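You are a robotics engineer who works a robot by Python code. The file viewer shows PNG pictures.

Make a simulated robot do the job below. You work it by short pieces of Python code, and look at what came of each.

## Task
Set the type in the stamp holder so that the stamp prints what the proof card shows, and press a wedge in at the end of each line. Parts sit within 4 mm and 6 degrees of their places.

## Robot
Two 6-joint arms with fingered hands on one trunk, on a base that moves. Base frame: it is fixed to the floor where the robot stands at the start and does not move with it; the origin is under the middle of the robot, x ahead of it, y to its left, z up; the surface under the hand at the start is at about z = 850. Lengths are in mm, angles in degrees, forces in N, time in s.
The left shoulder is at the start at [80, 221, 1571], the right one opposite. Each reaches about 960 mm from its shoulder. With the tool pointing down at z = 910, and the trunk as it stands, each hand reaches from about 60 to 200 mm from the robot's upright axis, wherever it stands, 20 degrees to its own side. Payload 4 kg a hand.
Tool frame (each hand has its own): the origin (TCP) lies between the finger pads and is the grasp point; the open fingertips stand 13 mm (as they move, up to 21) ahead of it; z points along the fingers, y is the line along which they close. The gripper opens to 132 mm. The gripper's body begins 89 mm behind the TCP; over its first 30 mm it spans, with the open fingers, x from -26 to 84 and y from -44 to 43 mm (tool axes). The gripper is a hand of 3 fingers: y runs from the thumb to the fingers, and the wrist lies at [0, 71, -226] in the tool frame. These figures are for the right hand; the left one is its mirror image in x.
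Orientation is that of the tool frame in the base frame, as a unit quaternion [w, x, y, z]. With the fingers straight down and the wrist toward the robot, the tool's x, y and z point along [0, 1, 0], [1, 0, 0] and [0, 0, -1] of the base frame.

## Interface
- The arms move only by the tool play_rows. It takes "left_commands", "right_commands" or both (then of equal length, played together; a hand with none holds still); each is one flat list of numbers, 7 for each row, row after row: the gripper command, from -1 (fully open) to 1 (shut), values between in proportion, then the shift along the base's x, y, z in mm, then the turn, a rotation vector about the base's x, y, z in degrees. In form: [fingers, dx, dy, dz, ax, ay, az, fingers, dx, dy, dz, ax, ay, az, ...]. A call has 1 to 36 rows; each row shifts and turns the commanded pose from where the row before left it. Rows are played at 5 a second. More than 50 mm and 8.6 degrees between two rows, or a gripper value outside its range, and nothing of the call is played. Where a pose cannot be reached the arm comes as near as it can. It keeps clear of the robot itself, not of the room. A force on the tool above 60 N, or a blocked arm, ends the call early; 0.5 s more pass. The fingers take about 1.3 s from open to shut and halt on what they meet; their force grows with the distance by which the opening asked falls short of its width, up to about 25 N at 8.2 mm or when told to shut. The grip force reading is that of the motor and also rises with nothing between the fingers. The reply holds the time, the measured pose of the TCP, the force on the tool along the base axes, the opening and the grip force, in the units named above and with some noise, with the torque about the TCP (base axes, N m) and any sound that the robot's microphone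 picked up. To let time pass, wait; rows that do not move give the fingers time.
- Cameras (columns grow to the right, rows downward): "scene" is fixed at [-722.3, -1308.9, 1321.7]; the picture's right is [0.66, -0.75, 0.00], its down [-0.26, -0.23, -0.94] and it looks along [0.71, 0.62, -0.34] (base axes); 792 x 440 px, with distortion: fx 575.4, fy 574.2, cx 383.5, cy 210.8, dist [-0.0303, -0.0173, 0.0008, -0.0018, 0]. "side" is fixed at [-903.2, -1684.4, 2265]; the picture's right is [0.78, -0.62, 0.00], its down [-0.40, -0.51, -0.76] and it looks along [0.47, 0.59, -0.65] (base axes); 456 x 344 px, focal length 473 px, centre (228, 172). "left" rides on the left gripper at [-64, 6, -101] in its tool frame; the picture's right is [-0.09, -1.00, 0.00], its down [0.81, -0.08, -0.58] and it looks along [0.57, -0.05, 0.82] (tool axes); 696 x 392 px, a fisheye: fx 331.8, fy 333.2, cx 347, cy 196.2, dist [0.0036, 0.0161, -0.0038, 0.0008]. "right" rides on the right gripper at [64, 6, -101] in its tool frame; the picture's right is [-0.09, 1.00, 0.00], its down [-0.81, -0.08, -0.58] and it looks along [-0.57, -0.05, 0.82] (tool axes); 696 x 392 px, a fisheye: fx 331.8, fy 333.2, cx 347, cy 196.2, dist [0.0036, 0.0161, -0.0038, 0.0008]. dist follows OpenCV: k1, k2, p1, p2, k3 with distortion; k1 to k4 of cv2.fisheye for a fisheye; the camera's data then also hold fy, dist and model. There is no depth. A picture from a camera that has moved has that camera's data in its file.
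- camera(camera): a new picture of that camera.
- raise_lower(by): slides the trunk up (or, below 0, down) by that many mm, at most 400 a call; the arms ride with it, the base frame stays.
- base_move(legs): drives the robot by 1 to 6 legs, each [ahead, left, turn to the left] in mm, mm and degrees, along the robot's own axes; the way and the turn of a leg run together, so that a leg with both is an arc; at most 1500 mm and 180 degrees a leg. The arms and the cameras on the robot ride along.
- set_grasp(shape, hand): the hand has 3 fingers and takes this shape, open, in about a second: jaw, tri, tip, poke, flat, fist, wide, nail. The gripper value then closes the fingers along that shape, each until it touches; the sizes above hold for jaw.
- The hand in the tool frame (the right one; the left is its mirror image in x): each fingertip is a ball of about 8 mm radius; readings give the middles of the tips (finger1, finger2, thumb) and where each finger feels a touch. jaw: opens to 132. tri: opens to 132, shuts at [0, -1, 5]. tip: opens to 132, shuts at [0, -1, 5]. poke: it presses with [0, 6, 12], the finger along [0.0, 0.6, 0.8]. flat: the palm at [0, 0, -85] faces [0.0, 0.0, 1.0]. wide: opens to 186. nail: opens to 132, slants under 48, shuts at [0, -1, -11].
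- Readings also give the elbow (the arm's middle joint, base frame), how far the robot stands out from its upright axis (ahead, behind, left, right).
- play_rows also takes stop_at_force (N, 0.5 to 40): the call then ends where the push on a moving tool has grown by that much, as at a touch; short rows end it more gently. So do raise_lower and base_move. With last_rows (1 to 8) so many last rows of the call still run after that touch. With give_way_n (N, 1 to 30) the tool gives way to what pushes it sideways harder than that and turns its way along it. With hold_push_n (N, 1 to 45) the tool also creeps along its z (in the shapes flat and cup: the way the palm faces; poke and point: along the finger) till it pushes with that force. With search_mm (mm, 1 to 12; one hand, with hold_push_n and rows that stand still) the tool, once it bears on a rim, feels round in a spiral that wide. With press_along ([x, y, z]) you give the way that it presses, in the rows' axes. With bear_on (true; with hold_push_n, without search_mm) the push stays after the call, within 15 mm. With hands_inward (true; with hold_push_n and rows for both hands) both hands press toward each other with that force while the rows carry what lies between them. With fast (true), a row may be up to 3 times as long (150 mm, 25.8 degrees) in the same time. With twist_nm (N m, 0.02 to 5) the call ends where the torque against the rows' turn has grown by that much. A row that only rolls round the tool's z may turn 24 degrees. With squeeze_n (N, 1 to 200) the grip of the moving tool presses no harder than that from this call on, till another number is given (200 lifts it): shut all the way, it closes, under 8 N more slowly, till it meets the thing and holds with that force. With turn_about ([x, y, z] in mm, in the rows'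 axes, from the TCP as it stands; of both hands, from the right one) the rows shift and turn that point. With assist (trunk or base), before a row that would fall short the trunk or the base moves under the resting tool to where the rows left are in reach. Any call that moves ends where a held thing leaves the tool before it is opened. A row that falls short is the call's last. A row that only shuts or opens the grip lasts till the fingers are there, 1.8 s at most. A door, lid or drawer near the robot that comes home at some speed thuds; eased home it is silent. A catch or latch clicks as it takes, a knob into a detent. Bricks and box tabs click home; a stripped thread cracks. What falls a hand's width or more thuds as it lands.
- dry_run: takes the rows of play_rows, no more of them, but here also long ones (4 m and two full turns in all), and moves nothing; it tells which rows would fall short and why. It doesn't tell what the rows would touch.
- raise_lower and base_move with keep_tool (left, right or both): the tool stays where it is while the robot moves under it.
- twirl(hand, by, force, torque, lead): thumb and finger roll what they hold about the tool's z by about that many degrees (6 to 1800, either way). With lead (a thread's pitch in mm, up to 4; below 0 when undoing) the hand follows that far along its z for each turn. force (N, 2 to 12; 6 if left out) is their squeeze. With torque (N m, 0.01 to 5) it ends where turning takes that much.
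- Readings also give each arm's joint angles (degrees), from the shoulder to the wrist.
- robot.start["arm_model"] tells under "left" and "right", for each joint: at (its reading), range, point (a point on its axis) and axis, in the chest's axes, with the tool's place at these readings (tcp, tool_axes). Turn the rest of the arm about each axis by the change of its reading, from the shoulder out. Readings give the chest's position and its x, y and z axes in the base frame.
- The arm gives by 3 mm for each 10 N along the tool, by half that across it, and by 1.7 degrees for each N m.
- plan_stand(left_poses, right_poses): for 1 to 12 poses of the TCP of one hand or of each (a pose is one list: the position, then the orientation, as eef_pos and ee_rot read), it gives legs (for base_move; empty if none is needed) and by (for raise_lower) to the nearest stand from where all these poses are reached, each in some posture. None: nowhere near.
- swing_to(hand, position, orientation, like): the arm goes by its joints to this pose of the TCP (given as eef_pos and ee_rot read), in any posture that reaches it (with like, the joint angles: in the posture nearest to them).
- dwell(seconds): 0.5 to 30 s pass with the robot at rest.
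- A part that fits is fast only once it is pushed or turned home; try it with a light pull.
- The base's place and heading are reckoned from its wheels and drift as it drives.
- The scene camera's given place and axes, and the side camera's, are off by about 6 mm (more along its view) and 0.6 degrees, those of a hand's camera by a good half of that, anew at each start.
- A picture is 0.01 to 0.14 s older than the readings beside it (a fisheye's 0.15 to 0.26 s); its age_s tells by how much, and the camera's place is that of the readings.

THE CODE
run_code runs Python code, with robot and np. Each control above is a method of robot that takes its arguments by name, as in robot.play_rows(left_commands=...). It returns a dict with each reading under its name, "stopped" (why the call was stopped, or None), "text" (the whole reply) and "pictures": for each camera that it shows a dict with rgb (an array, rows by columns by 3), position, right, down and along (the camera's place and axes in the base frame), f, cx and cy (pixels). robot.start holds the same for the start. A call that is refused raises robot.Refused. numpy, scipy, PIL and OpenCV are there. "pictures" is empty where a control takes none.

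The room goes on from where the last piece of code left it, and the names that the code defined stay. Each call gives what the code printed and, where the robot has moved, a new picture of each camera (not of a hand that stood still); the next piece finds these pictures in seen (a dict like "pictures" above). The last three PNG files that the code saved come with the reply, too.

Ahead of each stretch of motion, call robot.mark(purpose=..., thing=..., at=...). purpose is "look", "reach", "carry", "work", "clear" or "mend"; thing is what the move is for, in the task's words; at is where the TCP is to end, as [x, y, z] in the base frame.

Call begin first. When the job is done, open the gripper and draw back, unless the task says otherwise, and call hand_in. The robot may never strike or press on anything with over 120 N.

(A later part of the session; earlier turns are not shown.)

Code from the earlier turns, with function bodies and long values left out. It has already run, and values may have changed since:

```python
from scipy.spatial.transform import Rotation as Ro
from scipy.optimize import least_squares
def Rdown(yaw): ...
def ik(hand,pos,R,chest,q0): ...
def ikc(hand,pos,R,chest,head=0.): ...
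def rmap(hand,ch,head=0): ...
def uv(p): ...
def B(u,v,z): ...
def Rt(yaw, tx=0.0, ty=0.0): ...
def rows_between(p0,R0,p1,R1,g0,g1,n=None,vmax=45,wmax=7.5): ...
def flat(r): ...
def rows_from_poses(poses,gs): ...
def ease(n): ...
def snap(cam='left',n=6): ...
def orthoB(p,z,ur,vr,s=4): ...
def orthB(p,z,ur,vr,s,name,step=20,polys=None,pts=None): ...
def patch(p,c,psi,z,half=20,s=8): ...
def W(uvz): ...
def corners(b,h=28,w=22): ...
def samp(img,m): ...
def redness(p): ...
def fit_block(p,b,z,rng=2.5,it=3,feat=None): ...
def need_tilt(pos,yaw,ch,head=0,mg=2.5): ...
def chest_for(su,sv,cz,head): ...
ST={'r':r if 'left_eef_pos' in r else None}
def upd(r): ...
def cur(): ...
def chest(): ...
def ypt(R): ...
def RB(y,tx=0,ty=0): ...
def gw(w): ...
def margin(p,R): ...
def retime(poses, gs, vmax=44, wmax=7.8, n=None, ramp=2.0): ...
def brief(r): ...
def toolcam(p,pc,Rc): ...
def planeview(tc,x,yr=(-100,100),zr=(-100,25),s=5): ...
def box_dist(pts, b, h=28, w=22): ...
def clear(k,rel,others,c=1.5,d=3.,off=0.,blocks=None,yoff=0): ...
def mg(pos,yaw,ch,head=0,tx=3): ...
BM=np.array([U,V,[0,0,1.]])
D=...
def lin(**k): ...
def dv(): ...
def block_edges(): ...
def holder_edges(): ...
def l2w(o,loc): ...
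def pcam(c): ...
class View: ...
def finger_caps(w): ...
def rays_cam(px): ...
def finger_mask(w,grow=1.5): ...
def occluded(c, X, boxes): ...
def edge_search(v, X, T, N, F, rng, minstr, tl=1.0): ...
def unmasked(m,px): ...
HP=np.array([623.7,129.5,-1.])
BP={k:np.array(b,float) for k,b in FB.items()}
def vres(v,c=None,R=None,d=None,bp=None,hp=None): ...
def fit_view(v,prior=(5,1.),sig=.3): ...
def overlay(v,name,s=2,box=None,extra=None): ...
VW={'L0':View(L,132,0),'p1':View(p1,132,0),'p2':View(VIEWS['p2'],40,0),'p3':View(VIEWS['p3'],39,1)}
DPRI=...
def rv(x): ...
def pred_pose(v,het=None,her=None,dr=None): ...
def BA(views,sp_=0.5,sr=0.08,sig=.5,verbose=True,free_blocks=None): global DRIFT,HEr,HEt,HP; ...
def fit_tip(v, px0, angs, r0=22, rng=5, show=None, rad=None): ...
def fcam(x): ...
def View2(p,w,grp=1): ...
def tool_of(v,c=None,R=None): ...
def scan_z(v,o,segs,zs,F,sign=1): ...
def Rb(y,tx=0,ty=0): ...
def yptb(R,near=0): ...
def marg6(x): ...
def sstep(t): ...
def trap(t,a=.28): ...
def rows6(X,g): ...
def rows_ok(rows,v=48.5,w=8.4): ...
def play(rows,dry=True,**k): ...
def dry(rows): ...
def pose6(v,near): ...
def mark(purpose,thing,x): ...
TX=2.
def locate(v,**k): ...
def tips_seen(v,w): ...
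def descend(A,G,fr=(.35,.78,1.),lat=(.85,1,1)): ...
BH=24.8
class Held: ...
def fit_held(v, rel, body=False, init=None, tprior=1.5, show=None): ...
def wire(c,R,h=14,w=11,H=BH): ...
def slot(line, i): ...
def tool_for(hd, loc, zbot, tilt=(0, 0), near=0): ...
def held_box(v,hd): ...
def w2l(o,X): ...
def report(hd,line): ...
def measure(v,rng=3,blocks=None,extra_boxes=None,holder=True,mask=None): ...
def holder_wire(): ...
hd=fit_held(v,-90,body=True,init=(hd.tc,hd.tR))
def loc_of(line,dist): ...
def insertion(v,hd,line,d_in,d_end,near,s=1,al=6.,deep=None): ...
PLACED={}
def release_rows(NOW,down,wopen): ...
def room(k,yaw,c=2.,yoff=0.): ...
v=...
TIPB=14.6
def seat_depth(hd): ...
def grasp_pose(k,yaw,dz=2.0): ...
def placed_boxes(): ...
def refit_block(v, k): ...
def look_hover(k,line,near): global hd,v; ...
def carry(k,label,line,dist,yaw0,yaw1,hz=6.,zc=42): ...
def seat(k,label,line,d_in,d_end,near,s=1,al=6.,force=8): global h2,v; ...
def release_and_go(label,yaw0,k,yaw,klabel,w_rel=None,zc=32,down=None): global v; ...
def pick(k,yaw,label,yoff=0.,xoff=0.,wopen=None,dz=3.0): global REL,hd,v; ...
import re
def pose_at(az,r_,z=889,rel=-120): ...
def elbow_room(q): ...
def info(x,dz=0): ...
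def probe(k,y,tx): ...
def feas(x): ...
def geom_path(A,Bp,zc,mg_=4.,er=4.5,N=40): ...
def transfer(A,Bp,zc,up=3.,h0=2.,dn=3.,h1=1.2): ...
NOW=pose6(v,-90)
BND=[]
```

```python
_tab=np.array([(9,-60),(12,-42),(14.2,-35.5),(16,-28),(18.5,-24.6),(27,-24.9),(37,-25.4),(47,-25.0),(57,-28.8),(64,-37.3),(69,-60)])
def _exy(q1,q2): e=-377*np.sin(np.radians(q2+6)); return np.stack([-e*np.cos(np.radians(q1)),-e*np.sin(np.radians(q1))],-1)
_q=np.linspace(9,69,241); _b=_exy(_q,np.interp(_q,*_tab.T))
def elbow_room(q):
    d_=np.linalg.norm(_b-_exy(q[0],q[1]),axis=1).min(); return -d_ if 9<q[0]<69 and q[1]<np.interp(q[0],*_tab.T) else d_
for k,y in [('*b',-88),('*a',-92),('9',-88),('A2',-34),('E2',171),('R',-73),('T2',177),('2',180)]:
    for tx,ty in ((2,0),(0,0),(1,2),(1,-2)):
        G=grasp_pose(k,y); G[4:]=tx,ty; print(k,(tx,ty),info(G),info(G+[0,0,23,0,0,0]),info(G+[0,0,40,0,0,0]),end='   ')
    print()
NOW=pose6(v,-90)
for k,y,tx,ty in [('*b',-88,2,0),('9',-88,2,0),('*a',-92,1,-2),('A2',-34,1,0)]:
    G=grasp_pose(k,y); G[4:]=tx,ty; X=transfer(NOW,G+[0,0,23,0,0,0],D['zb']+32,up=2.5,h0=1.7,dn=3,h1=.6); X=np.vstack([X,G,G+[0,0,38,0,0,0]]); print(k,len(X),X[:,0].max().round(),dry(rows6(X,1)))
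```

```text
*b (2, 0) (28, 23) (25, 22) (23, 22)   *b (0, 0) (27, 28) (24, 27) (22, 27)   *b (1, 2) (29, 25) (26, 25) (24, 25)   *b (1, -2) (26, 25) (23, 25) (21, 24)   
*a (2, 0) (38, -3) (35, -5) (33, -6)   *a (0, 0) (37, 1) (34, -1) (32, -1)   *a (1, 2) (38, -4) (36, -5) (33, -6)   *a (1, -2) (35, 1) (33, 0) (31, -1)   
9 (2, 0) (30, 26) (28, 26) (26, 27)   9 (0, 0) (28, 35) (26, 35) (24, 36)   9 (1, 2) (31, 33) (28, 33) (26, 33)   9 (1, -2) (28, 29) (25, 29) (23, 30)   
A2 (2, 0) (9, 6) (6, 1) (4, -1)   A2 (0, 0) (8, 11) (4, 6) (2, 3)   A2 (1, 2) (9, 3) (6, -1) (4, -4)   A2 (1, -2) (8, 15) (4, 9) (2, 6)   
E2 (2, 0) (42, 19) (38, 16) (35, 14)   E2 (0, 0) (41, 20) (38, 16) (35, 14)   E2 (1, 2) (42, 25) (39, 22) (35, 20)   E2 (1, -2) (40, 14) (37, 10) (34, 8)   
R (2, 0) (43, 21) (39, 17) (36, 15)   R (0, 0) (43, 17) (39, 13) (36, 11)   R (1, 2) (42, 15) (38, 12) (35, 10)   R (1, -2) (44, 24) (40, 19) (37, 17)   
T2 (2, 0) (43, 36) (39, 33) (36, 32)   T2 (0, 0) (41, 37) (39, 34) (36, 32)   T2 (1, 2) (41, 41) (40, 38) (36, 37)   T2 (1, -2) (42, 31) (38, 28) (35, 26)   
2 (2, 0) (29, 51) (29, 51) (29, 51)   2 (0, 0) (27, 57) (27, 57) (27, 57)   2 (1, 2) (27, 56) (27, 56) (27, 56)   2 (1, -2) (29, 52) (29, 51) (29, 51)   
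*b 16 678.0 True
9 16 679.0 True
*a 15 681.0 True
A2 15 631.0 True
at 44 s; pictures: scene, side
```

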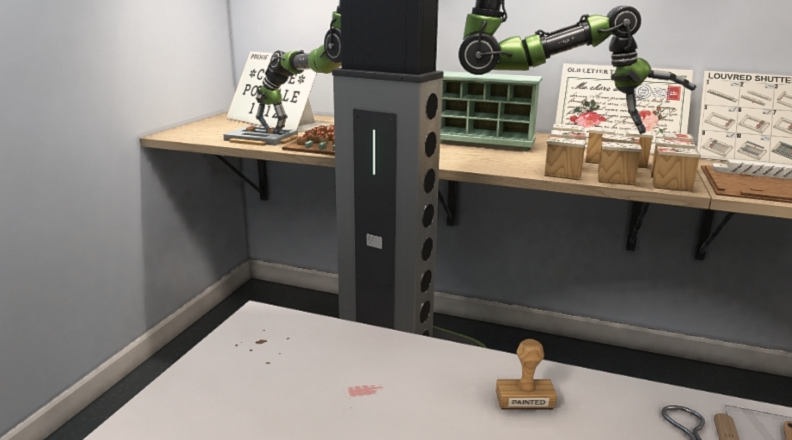

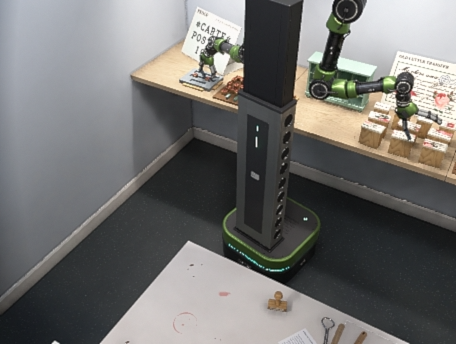

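```python
LEAN={'*a':(0,-3),'A2':(1,-1.5)}
def grasp_pose(k,yaw,dz=2.0):
    b=BP[k]; y=b[2]+90*round((yaw-b[2])/90); return np.array([b[0],b[1],D['zb']+dz,y,*LEAN.get(k,(TX,0))])
release_and_go('type O',-90,'*b',-88,'type flower')
```

```text
13 rows, max lean 2.8 room [[], [('*a', -1.1)]]
t 45.7 stop None uvz [630.5  77.6 888.6] ypt [-91.31   2.76  -0.84] F [-0.2 -0.6 -0.3] w 26.2 gf 0.0 tips [[-11.7, 21.5, 4.5], [12.0, 21.2, 4.9], [0.0, -22.3, 3.8]] q [73.6, 1.9, 0.0, 81.0, -21.7, -51.2, -144.1]
t 49.4 stop None uvz [ 640.6 -274.2  911.7] ypt [-87.71   1.89   0.07] F [ 0.5 -0.2  0.4] w 26.6 gf 0.1 tips [[-11.7, 21.5, 4.5], [12.0, 21.2, 4.9], [0.0, -22.3, 3.8]] q [7.5, -27.2, 0.0, 110.2, -37.8, -88.7, -80.0]
fit n 277 med 0.21 dc [-1.57 -1.94 -0.54] dr [ 0.04 -0.02  0.02]
tool [ 639.67 -275.06  913.02  -87.8     1.82   -0.06] aim [ 642.48 -273.39  912.5   -87.94    2.      0.  ]
at 49 s; pictures: scene, left, side
```

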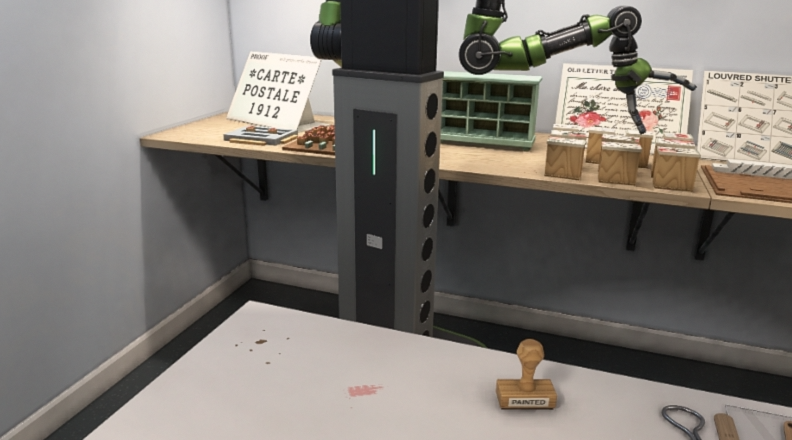

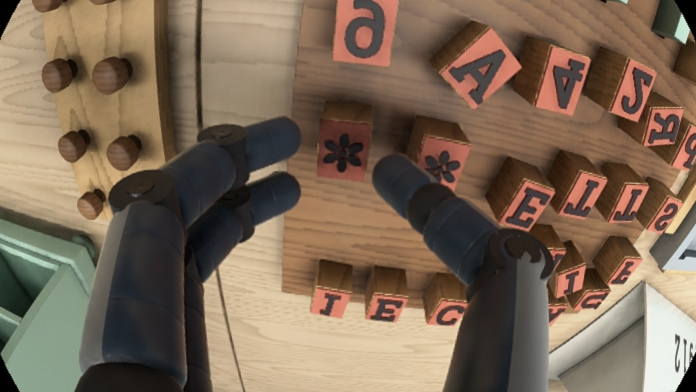

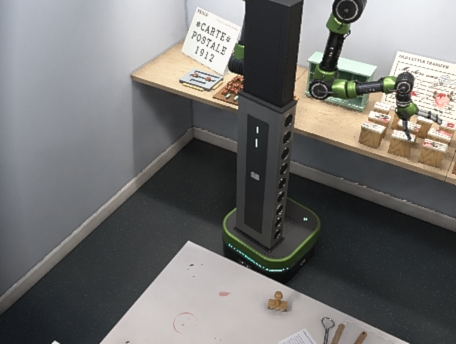

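```python
def descend(A,G,fr=(.35,.78,1.),lat=(.85,1,1)):
    G=G.copy(); d_=G[:2]-A[:2]; n_=np.linalg.norm(d_); G[:2]-=d_/max(n_,1e-6)*min(.5,n_*.3)   # the arm runs a little past its aim
    X=[A.copy()]
    for f,l in zip(fr,lat):
        x=A+(G-A)*l; x[2]=A[2]+(G[2]-A[2])*f; X.append(x)
    return np.array(X)
if pick('*b',-88,'type flower',yoff=.5): carry('*b','type flower',1,146.5,-88,-90)
```

```text
few points on *b
t 51.4 stop None uvz [ 644.8 -272.   889.4] ypt [-87.85   1.89   0.07] F [-0.2 -0.3 -0.1] w 19.1 gf 8.7 tips [[-11.4, 16.4, 5.4], [11.4, 15.8, 4.9], [-0.1, -18.0, 4.3]] q [8.1, -26.0, 0.0, 105.6, -38.0, -85.6, -78.5]
   | left_touch: [[-12.5, 9.6, 4.7], [11.9, 10.5, 5.2], [0.2, -12.2, 3.3]]
fit n 223 med 0.24 dc [-0.44 -0.92  0.07] dr [ 0.01 -0.04 -0.09]
tool [ 642.66 -272.23  890.46  -87.81    1.85   -0.04] aim [ 642.5  -273.89  890.52  -87.94    2.      0.  ]
held: top [ 642.94 -271.31  886.48] rot xyz [-0.02 -1.07  2.12] in tool [ 0.32 -1.04  3.95] n 48 med 0.16
GRIP DOUBTFUL
at 51 s; pictures: scene, left, side
```

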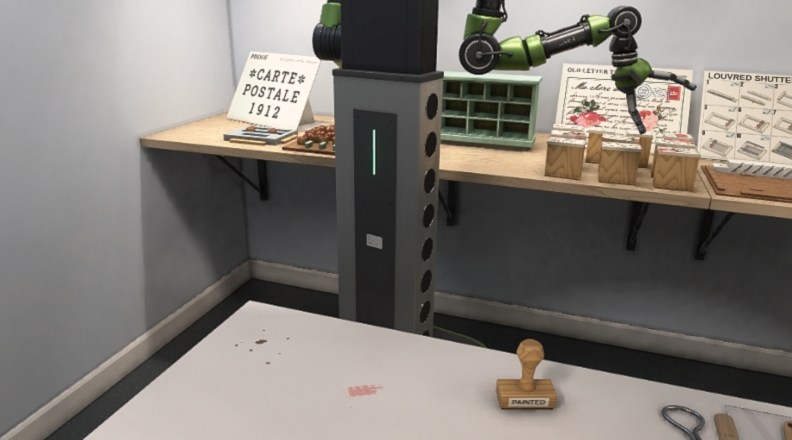

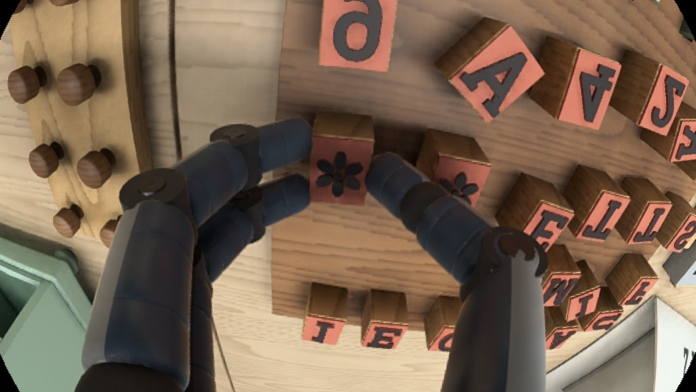

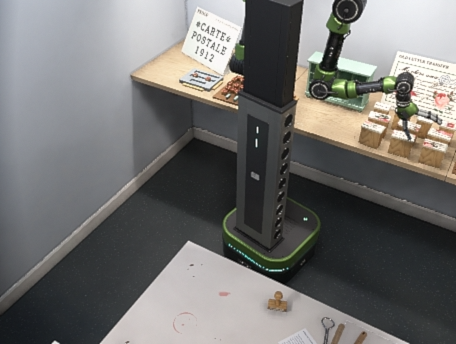

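```python
def board_hd(yaw):
    # held pose from the board: block upright, its top at the known height
    tp,tR=tool_of(v); d_=hd.c-v.c; c=v.c+d_*(D['zb']-v.c[2])/d_[2]; R=rv([0,0,hd.eul[2]])
    hd.c,hd.R,hd.tc,hd.tR=c,R,tR.T@(c-tp),tR.T@R; print('in tool',hd.tc.round(2))
_pick0=pick
def pick(k,yaw,label,yoff=0.,xoff=0.,wopen=None,dz=2.0):
    _pick0(k,yaw,label,yoff,xoff,wopen,dz); board_hd(yaw); r=ST['r']; t=r.get('left_touch'); w0=22 if REL%180 else 28
    ok=abs(r['left_grip_width']-w0+2.2)<3 and r['left_grasp_force']>5 and t is not None and len(t)==3 and all(isinstance(a,(list,np.ndarray)) for a in t) and -2.5<hd.tc[2]<3.8 and hd.n>35 and not r['stopped']
    print('=> ok' if ok else '=> CHECK'); return ok
board_hd(-88)
carry('*b','type flower',1,147,-88,-90)
```

```text
in tool [-0.3  -1.02  2.92]
13 rows, max lean 1.8
t 55.1 stop None uvz [677.9  54.6 907.3] ypt [-91.33   2.32  -0.06] F [ 0.5 -0.1  0.1] w 18.9 gf 8.3 tips [[-12.2, 16.6, 5.8], [11.4, 15.8, 4.9], [-0.1, -18.0, 4.3]] q [66.0, 1.6, 0.0, 84.6, -24.8, -56.4, -136.6]
   | left_touch: [[-12.5, 11.3, 4.9], [11.3, 9.8, 4.6], [0.5, -10.8, 3.5]]
holder fit 160 0.09 dc [ 1.1  -0.19 -1.01] tool [679.27  53.47 907.8  -91.4    2.33  -0.  ]
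held: top [679.58  53.68 904.04] rot xyz [-0.56 -1.18 -1.57] in tool [ 0.31 -0.37  3.74] n 78 med 0.11
bottom: across 2.65 from left end 148.26 above rim 5.34 rot [-0.56 -1.18 -0.18]
at 55 s; pictures: scene, left, side, a.png
```

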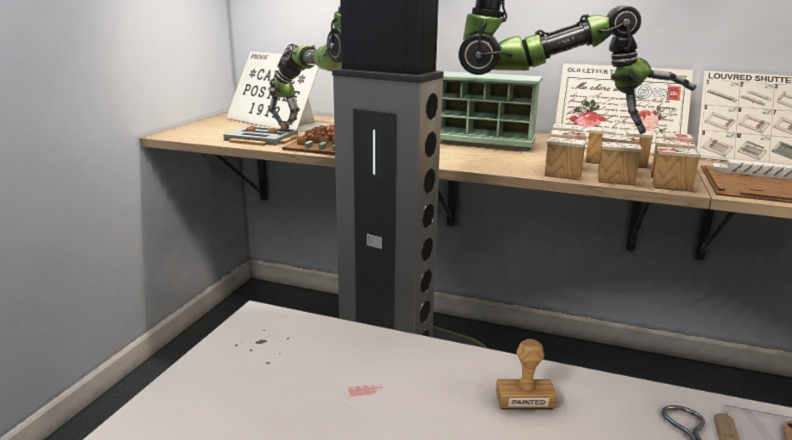

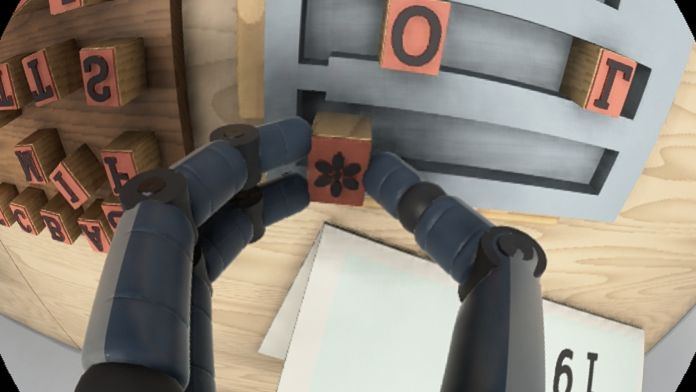

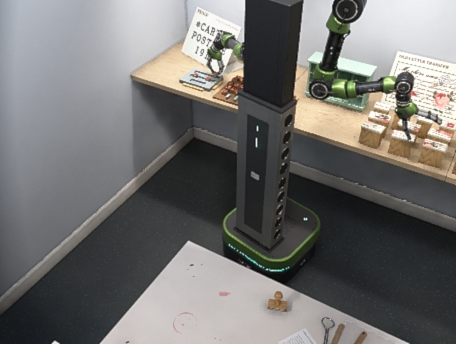

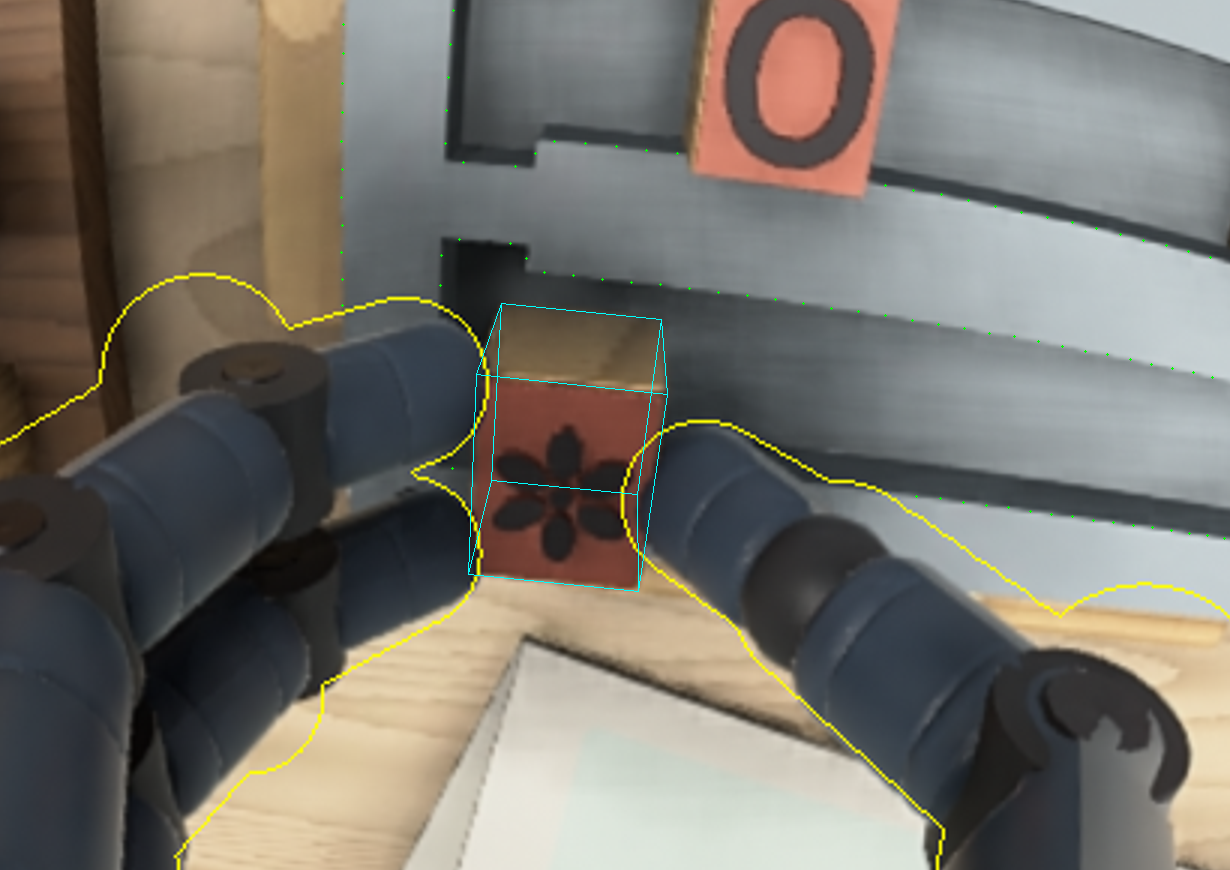

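```python
def fit_held(v,rel,body=False,init=None,tprior=1.5,dprior=.25):
    tp,tR=tool_of(v)
    if init is None: Rb0=tR@Rb(rel,TX).T; c0=tp.copy(); dprior=3
    else: c0=tp+tR@init[0]; Rb0=tR@init[1]
    c,R=c0.copy(),Rb0.copy(); h,w=D['bh']/2,D['bw']/2
    cs=np.array([[h,w,0],[h,-w,0],[-h,-w,0],[-h,w,0]]); ns=[(1,0,0),(0,-1,0),(-1,0,0),(0,1,0)]
    rb=v.f[...,0]-v.f[...,2]; fm=finger_mask(v.w,-1.5)
    for rng in (7,4,2,1.5):
        LX=[];PX=[];NN=[];WT=[]
        for k in range(4):
            a,b=cs[k],cs[(k+1)%4]; t=np.linspace(.08,.92,14)[:,None]; loc=a*(1-t)+b*t; T=np.tile((b-a)/np.linalg.norm(b-a),(14,1)); N=np.tile(ns[k],(14,1))
            px,n,st,ok,_=edge_search(v,loc@R.T+c,T@R.T,N@R.T,v.red,rng,2.5,tl=.8)
            LX.append(loc[ok]);PX.append(px[ok]);NN.append(n[ok]);WT.append(np.where(unmasked(fm,px[ok]+n[ok]),1,.45))
        if body and rng<5:
            cl=R.T@(v.c-c); k=int(np.argmax([np.dot(n_,cl) for n_ in ns])); wc=cs*[14/h,11/w,0]; a,b=wc[k],wc[(k+1)%4]; dz=np.array([0,0,-BH]); e=(b-a)/np.linalg.norm(b-a)
            for A_,B_,N_ in ((a+dz,b+dz,(0,0,-1)),(a+dz*.55,a+dz,-e),(b+dz*.55,b+dz,e)):
                t=np.linspace(.1,.9,10)[:,None]; loc=A_*(1-t)+B_*t; T=np.tile((B_-A_)/np.linalg.norm(B_-A_),(10,1)); N=np.tile(N_,(10,1))
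                px,n,st,ok,_=edge_search(v,loc@R.T+c,T@R.T,N@R.T,rb,rng+1,3,tl=.8)
                ok&=np.nan_to_num(samp(rb,px+3*n),nan=99)<14; ok&=unmasked(finger_mask(v.w,0),px)
                LX.append(loc[ok]);PX.append(px[ok]);NN.append(n[ok]);WT.append(np.full(ok.sum(),.7))
        LX,PX,NN,WT=map(np.concatenate,(LX,PX,NN,WT))
        def f(x):
            Rn=rv(x[3:])@R; e=((v.pr(LX@Rn.T+c+x[:3])-PX)*NN).sum(1)*WT/.9; e=np.sign(e)*np.sqrt(2*.3*(np.sqrt(1+e*e/.3)-1))
            return np.r_[e,(c+x[:3]-c0)/[2,2,dprior],np.degrees(Ro.from_matrix(Rn@Rb0.T).as_rotvec())/[tprior,tprior,3]]
        s=least_squares(f,np.zeros(6)); c=c+s.x[:3]; R=rv(s.x[3:])@R
    hd=Held(); hd.c,hd.R=c,R; hd.tc=tR.T@(c-tp); hd.tR=tR.T@R; hd.n=len(LX); hd.med=np.median(abs(s.fun[:len(LX)]))*.9; hd.px=PX
    hd.eul=Ro.from_matrix(R).as_euler('xyz',degrees=True)
    print('held: top',c.round(2),'rot xyz',hd.eul.round(2),'in tool',hd.tc.round(2),'n',hd.n,'med',round(hd.med,2))
    return hd
hd=fit_held(v,REL,body=True,init=(np.array([-.3,-.4,2.92]),hd.tR)); report(hd,1)
seat('*b','type flower',1,146.3,146.3,-90)
```

```text
held: top [679.26  53.71 904.66] rot xyz [-0.49 -1.14 -1.45] in tool [-0.01 -0.36  3.13] n 77 med 0.14
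bottom: across 2.31 from left end 148.22 above rim 5.95 rot [-0.49 -1.14 -0.05]
t 57.3 stop None uvz [677.1  55.3 888.2] ypt [-91.32   1.55  -1.09] F [ 0.5 -0.3  1.8] w 19.0 gf 7.8 tips [[-12.2, 16.6, 5.8], [11.4, 15.8, 4.9], [-0.1, -18.0, 4.3]] q [65.6, 2.4, 0.0, 80.4, -27.5, -53.6, -134.2]
   | left_touch: [[-12.1, 11.3, 4.9], [11.8, 10.8, 5.2], [0.4, -11.1, 3.4]]
holder fit 145 0.08 tool [677.26  55.01 890.96 -91.32   1.52  -1.33] aim [677.55  55.19 889.45 -91.3    1.83  -1.14]
held: top [677.37  55.33 887.85] rot xyz [ 0.4  -0.13 -1.34] in tool [ 0.18 -0.41  3.09] n 46 med 0.09
bottom: across -0.05 from left end 146.25 above rim -10.85 rot [ 0.4  -0.13  0.05]
seated depth 10.9 slip 0.2 (1, np.float64(146.4243608699668))
at 57 s; pictures: scene, left, side, b.png
```

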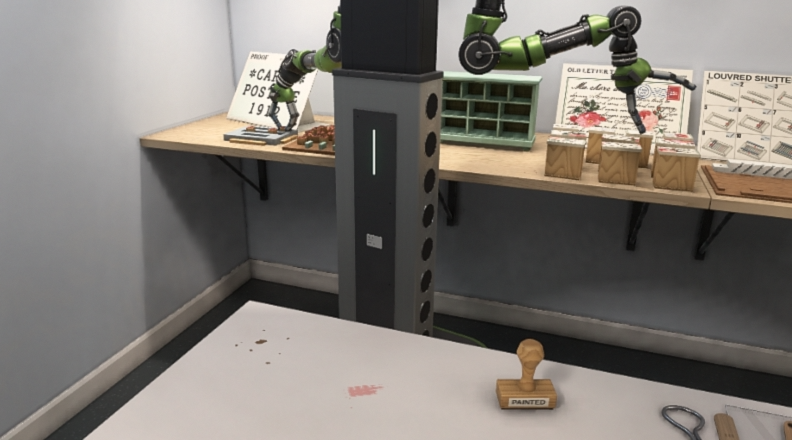

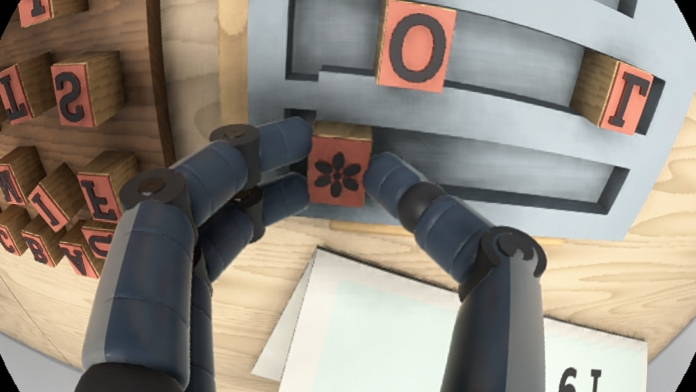

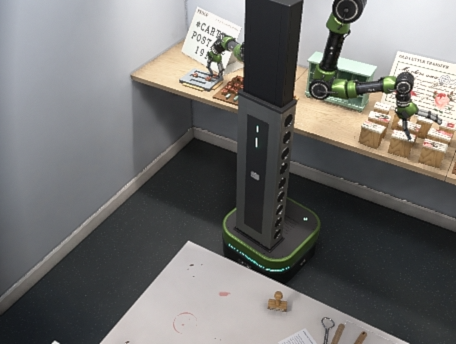

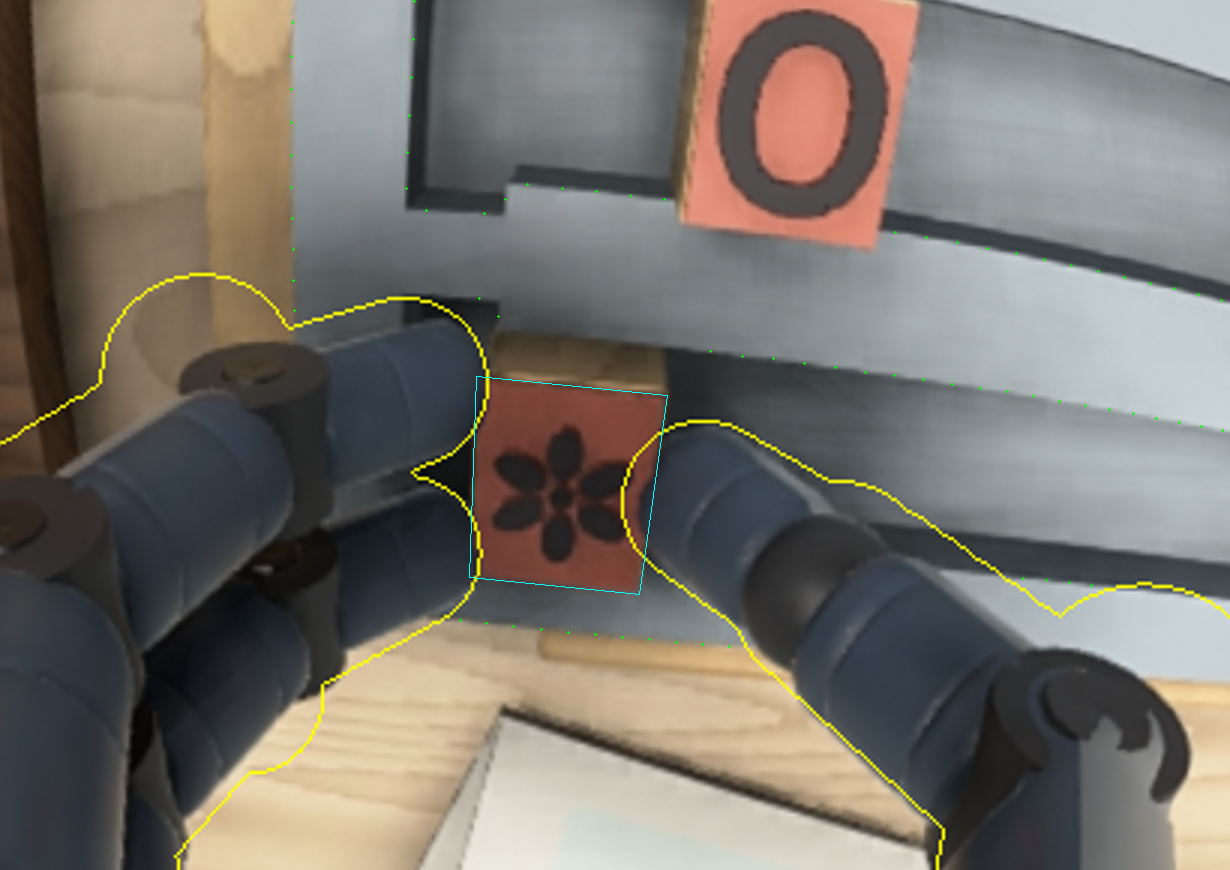

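```python
ZS=D['zt']+12.8
def fit_placed(vs,k,freez=False,rngs=(5,2.5,1.5),verbose=True,update=True):
    line,d_=PLACED[k]; b=np.r_[l2w(HP,[*loc_of(line,d_),0])[:2],HP[2],ZS]; b0=b.copy(); h,w=D['bh']/2,D['bw']/2
    cs=np.array([[h,w,0],[h,-w,0],[-h,-w,0],[-h,w,0]]); ns=[(1,0,0),(0,-1,0),(-1,0,0),(0,1,0)]
    loc=np.vstack([cs[i]*(1-t)+cs[(i+1)%4]*t for i in range(4) for t in np.linspace(.1,.9,10)]); T=np.repeat([(cs[(i+1)%4]-cs[i])/np.linalg.norm(cs[(i+1)%4]-cs[i]) for i in range(4)],10,0); N=np.repeat(ns,10,0).astype(float)
    for rng in rngs:
        M=[]
        for w_ in vs:
            X=l2w(b,loc+[0,0,b[3]]); px,n,st,ok,ppm=edge_search(w_,X,l2w([0,0,b[2]],T),l2w([0,0,b[2]],N),w_.red,rng,4,tl=.8)
            ok&=unmasked(finger_mask(w_.w),px+2*n)&(np.nan_to_num(samp(w_.red,px-1.5*n))>28)&(ppm>.8)
            hb=[q for q in getattr(w_,'boxes',[]) if q[3]>ZS+3]
            if hb: ok&=~occluded(w_.c,X,hb)
            M.append((w_,loc[ok],px[ok],n[ok]))
        cnt=sum(len(m[1]) for m in M)
        if cnt<8: 
            if verbose: print(k,'not seen')
            return None
        f=lambda x: np.concatenate([((w_.pr(l2w(x,l_+[0,0,x[3]]))-px)*n).sum(1)/.4 for w_,l_,px,n in M]+[(x-b0)/[1,3,1.5,3 if freez else .02]])
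        b=least_squares(f,b,loss='soft_l1').x
    lc=w2l(HP,[b[0],b[1],b[3]]); dist=(D['l7'] if line<3 else D['l4'])/2-lc[1]
    if verbose: print(k.ljust(3),'line',line,'dist',round(dist,2),'across',round(lc[0]-(2-line)*D['pitch'],2),'yaw',round(b[2]-HP[2],2),'top above rim',round(b[3]-D['zt'],2),'n',cnt)
    if update: PLACED[k]=(line,float(dist))
    return dist
fit_placed([VW['i*b'],VW['s*b']],'O',True); fit_placed([VW['i*b'],VW['s*b'],VW['iO'],VW['sO']],'L',True)
release_and_go('type flower',-90,'9',-88,'type 9',down=0)
```

```text
O   line 2 dist 125.58 across 0.4 yaw 0.03 top above rim 12.74 n 65
L   line 2 dist 35.89 across -0.17 yaw 1.02 top above rim 13.61 n 139
13 rows, max lean 2.0 room [[], []]
t 58.3 stop None uvz [677.7  55.5 888.1] ypt [-91.32   1.55  -1.09] F [ 0.1 -0.  -0.1] w 26.4 gf 0.0 tips [[-12.0, 21.2, 4.6], [12.6, 20.0, 4.8], [1.1, -22.1, 3.6]] q [65.5, 2.4, 0.0, 80.3, -27.6, -53.6, -134.1]
t 61.3 stop None uvz [ 589.6 -272.   911.5] ypt [-88.19   2.     0.64] F [-0.7  0.2  0.7] w 26.8 gf 0.1 tips [[-12.0, 21.2, 4.6], [12.4, 21.4, 5.4], [1.1, -22.1, 3.6]] q [6.4, -35.1, 0.0, 114.0, -37.8, -85.4, -76.7]
fit n 208 med 0.17 dc [1.4  0.67 1.11] dr [ 0.12 -0.03 -0.11]
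tool [ 590.6  -271.63  913.07  -88.25    1.87    0.66] aim [ 590.4  -272.08  912.5   -88.2     2.      0.  ]
at 61 s; pictures: scene, left, side
```

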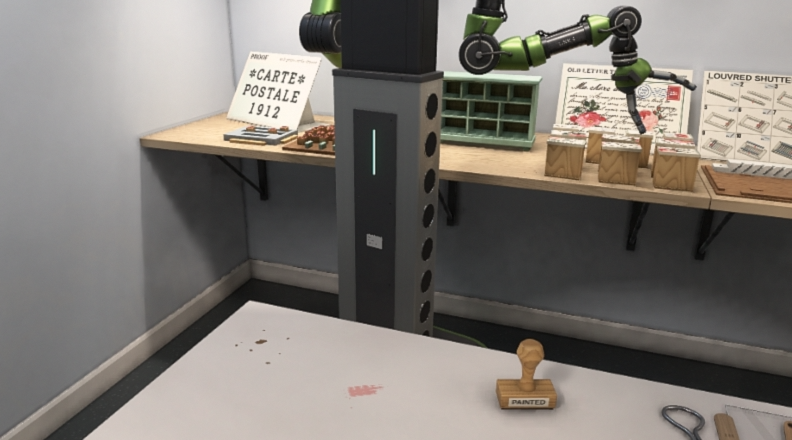

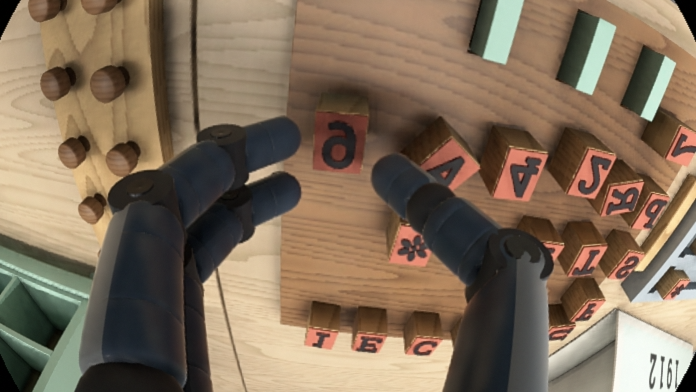

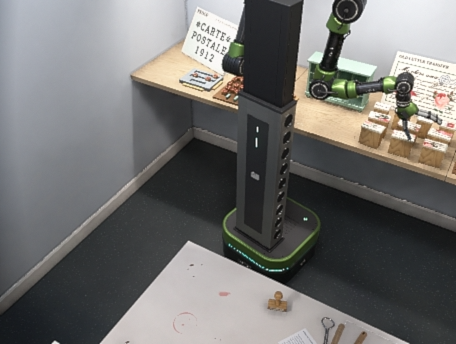

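```python
D['dep']=12.; DPRI['dep']=(12,.01); BH=25.; ZS=D['zt']+13.
def seat_depth(hd): return min(D['dep']-.3,BH-(TIPB-hd.tc[2]))
if pick('9',-88,'type 9'): carry('9','type 9',3,80,-88,-90)
```

```text
refit 9 [-0.05  0.05  0.03] 19
t 64.4 stop None uvz [ 591.5 -272.   886.5] ypt [-88.18   2.16  -0.33] F [-0.2  0.6 -0.6] w 20.1 gf 8.0 tips [[-11.9, 16.4, 5.0], [12.4, 16.8, 5.1], [-0.1, -18.3, 3.4]] q [7.3, -33.3, 0.0, 108.9, -37.7, -82.9, -75.9]
   | left_touch: [[-12.5, 10.9, 5.2], [11.2, 11.0, 5.1], [-0.5, -10.5, 3.5]]
fit n 147 med 0.16 dc [-1.94 -0.45 -0.64] dr [ 0.19 -0.04 -0.09]
tool [ 590.31 -272.17  886.83  -88.21    2.16   -0.21] aim [ 590.34 -272.03  889.5   -88.17    2.      0.  ]
held: top [ 591.22 -272.21  887.37] rot xyz [-0.   -0.04  1.98] in tool [ 0.91  0.08 -0.54] n 56 med 0.24
grip ok
in tool [ 0.83  0.08 -0.67]
=> ok
16 rows, max lean 2.2
t 68.8 stop None uvz [580.2  90.8 903.1] ypt [-91.44   2.5   -0.33] F [ 0.8 -0.2  0.5] w 20.1 gf 8.2 tips [[-11.9, 16.4, 5.0], [12.4, 16.8, 5.1], [-0.1, -18.3, 3.4]] q [81.5, -0.5, 0.0, 86.1, -15.5, -50.7, -154.7]
   | left_touch: [[-12.6, 10.8, 4.4], [10.5, 11.2, 4.7], [0.1, -11.1, 4.5]]
holder fit 177 0.1 dc [1.35 1.16 0.06] tool [580.87  91.02 903.33 -91.38   2.3   -0.39]
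held: top [582.15  90.87 903.65] rot xyz [ 0.1  -0.86 -1.03] in tool [ 1.29  0.13 -0.33] n 86 med 0.22
bottom: across 0.2 from left end 79.74 above rim 4.75 rot [ 0.1  -0.86  0.37]
at 69 s; pictures: scene, left, side, a.png
```

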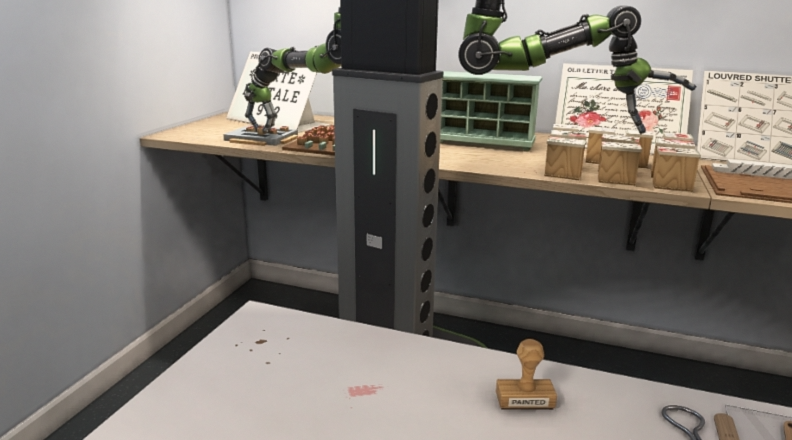

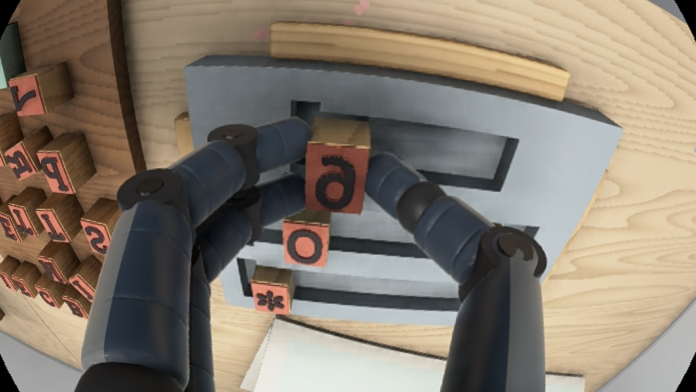

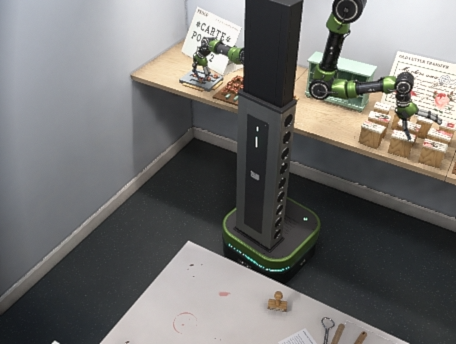

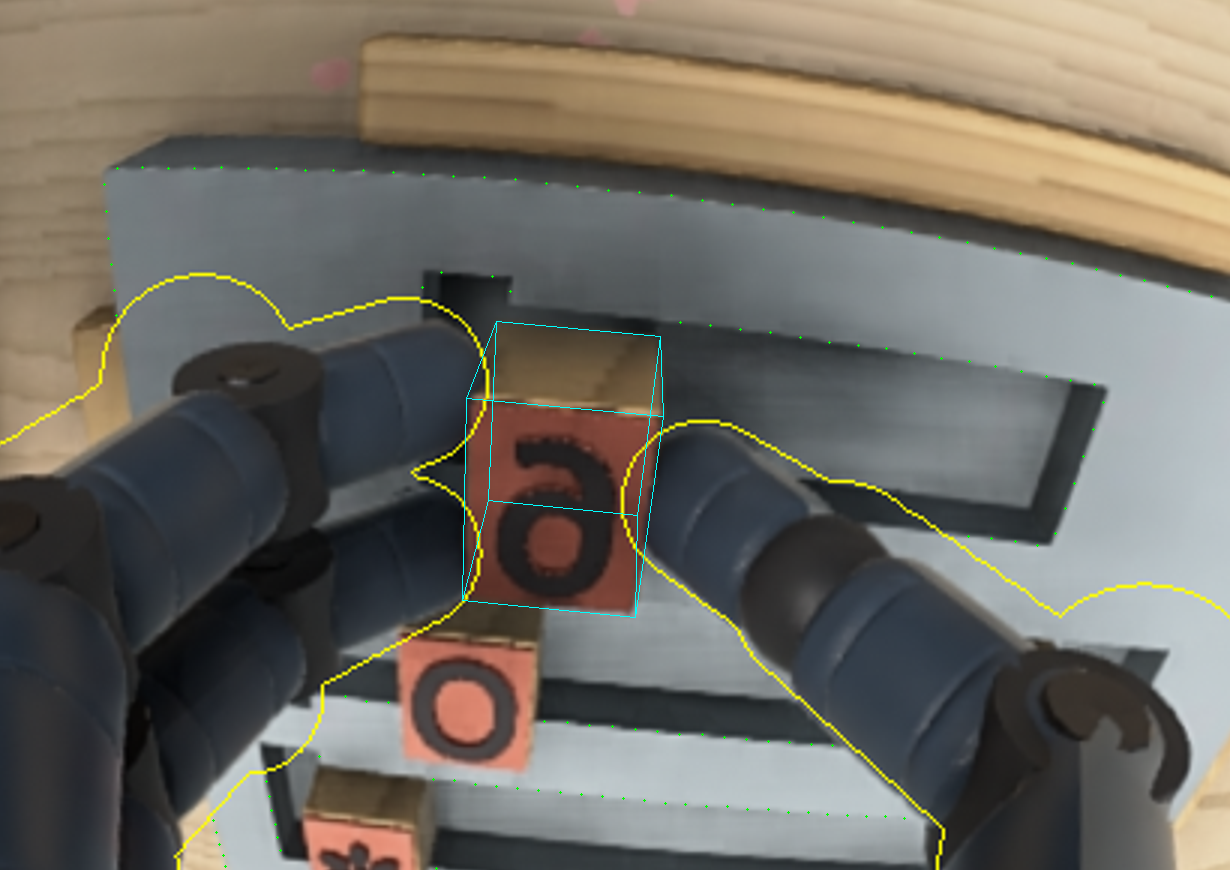

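```python
for dp in (2.,.6):
    h_=fit_held(v,REL,body=True,init=(hd.tc,hd.tR),dprior=dp); report(h_,3)
hd=h_
seat('9','type 9',3,79.7,79.7,-90)
```

```text
held: top [582.57  90.83 902.88] rot xyz [ 0.16 -1.01 -1.  ] in tool [1.71 0.13 0.44] n 86 med 0.1
bottom: across 0.69 from left end 79.74 above rim 3.98 rot [ 0.16 -1.01  0.4 ]
held: top [582.47  90.84 903.07] rot xyz [ 0.15 -0.99 -1.  ] in tool [1.61 0.13 0.25] n 86 med 0.1
bottom: across 0.58 from left end 79.74 above rim 4.17 rot [ 0.15 -0.99  0.39]
t 71.3 stop None uvz [581.6  90.3 888.7] ypt [-91.88   2.53  -1.49] F [-0.6  0.6  0.3] w 20.3 gf 7.6 tips [[-11.9, 16.4, 5.0], [12.4, 16.8, 5.1], [-0.1, -18.3, 3.4]] q [80.8, 0.3, 0.0, 82.9, -17.0, -48.8, -153.7]
   | left_touch: [[-12.1, 11.8, 5.2], [11.1, 10.4, 5.0], [-0.1, -10.7, 3.9]]
holder fit 181 0.11 tool [581.34  91.1  889.82 -91.87   2.4   -1.43] aim [580.73  91.14 888.54 -91.73   2.46  -1.38]
held: top [582.97  90.94 889.49] rot xyz [ 0.05  0.31 -1.58] in tool [1.64 0.1  0.29] n 56 med 0.09
bottom: across 0.51 from left end 79.67 above rim -9.42 rot [ 0.05  0.31 -0.19]
seated depth 9.4 slip 0.1 (3, np.float64(79.69735913167291))
at 71 s; pictures: scene, left, side, b.png
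```

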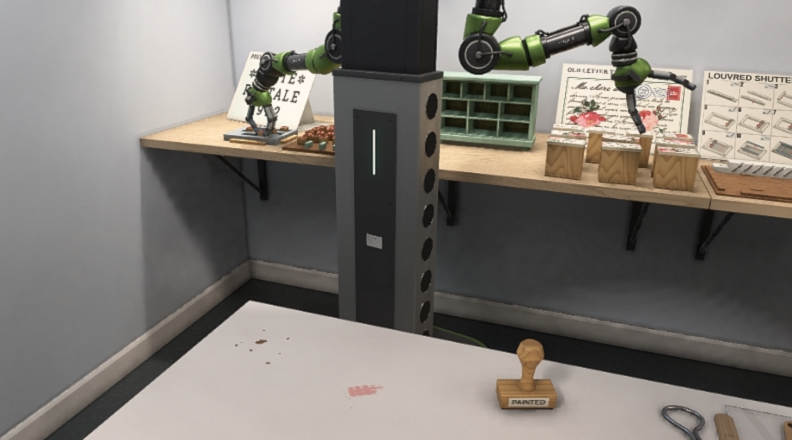

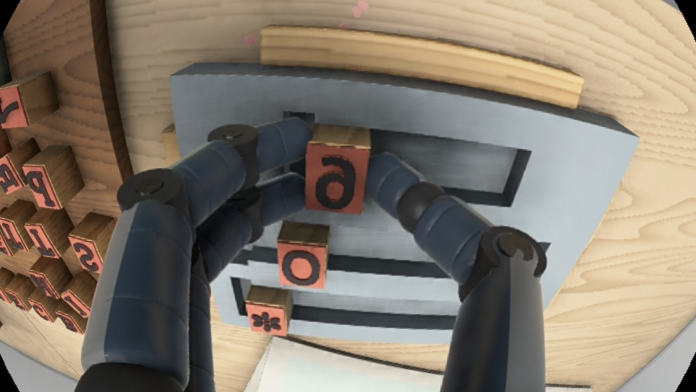

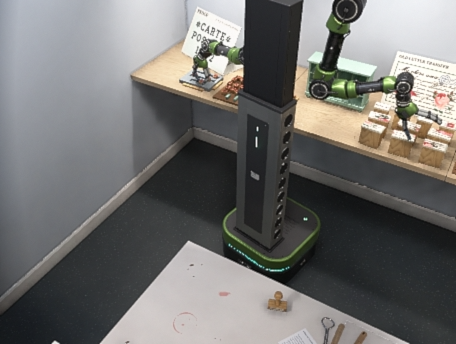

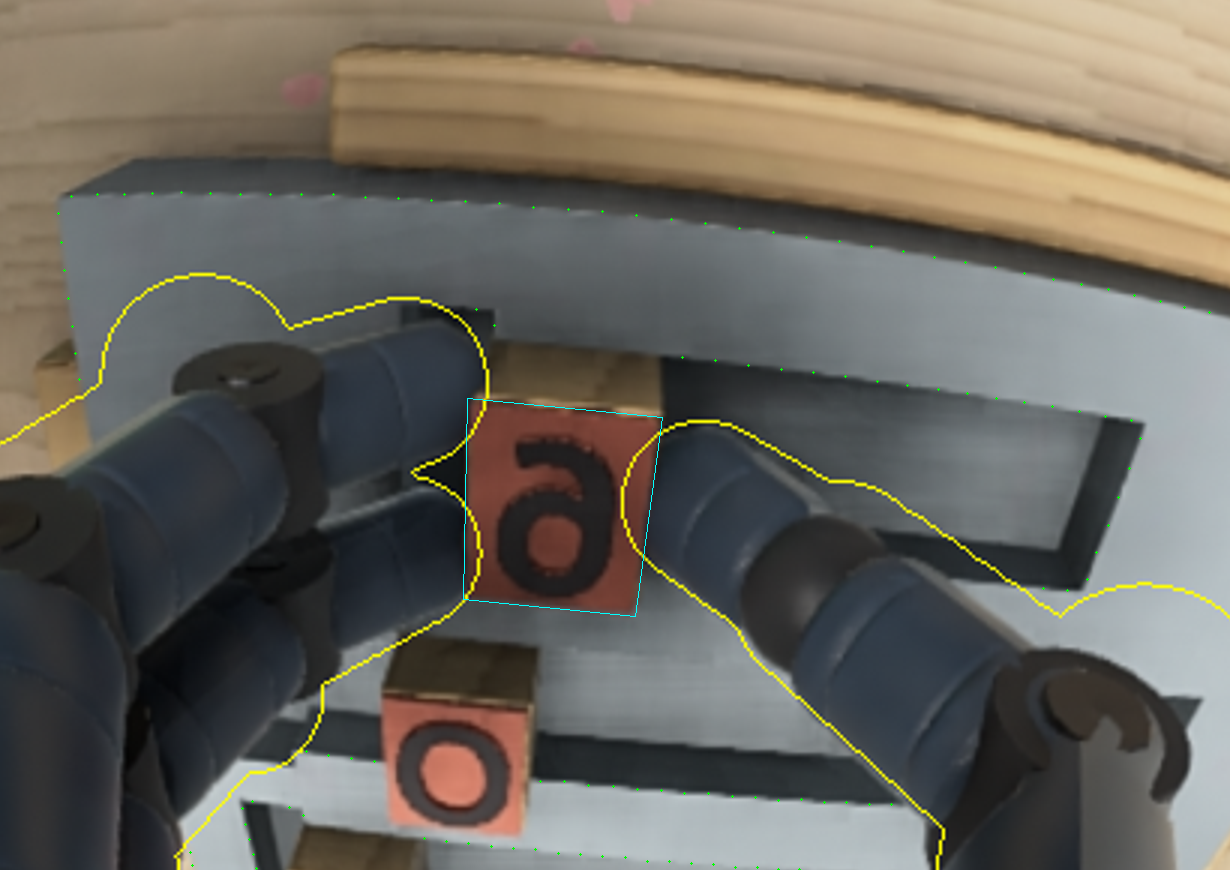

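```python
def look_hover(k,line,near):
    global hd,v
    v=VW['i'+k]=View2(snap()[0],(22 if REL%180 else 28)-1)
    for rng in (9,5,3,2): n=measure(v,rng,blocks=[],extra_boxes=[held_box(v,hd)]+placed_boxes()); e=fit_view(v)
    cp,Rp=pred_pose(v); print('holder fit',n,round(e,2),'dc',(v.c-cp).round(2),'tool',pose6(v,near).round(2))
    hd=fit_held(v,REL,body=True,init=(hd.tc,hd.tR),dprior=.55); report(hd,line)
    for o in PLACED:
        if PLACED[o][0]==line: fit_placed([v],o)
    overlay(v,'a.png',3,box=(150,10,560,300),extra=wire(hd.c,hd.R))
release_and_go('type 9',-90,'*a',-92,'type flower',down=1.2)
```

```text
12 rows, max lean 2.4 room [[], []]
t 72.6 stop None uvz [581.   91.3 886.8] ypt [-91.88   2.53  -1.49] F [ 0.3  1.2 -0.5] w 25.4 gf 0.1 tips [[-12.1, 21.5, 5.6], [11.8, 19.8, 4.8], [0.1, -20.5, 3.6]] q [81.0, 0.5, 0.0, 82.5, -17.0, -48.5, -153.7]
t 76.3 stop None uvz [ 645.7 -230.6  911.3] ypt [-91.45  -0.05  -2.9 ] F [0.2 0.6 0.1] w 25.8 gf 0.0 tips [[-12.1, 21.5, 5.6], [12.1, 20.2, 4.8], [-0.2, -21.9, 4.5]] q [17.6, -25.5, 0.0, 108.4, -40.5, -82.3, -92.4]
fit n 281 med 0.21 dc [-1.25 -1.25  0.67] dr [-0.04  0.09 -0.  ]
tool [ 643.26 -231.17  911.76  -91.61   -0.1    -2.91] aim [ 643.52 -230.38  912.5   -91.46    0.     -3.  ]
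at 76 s; pictures: scene, left, side
```

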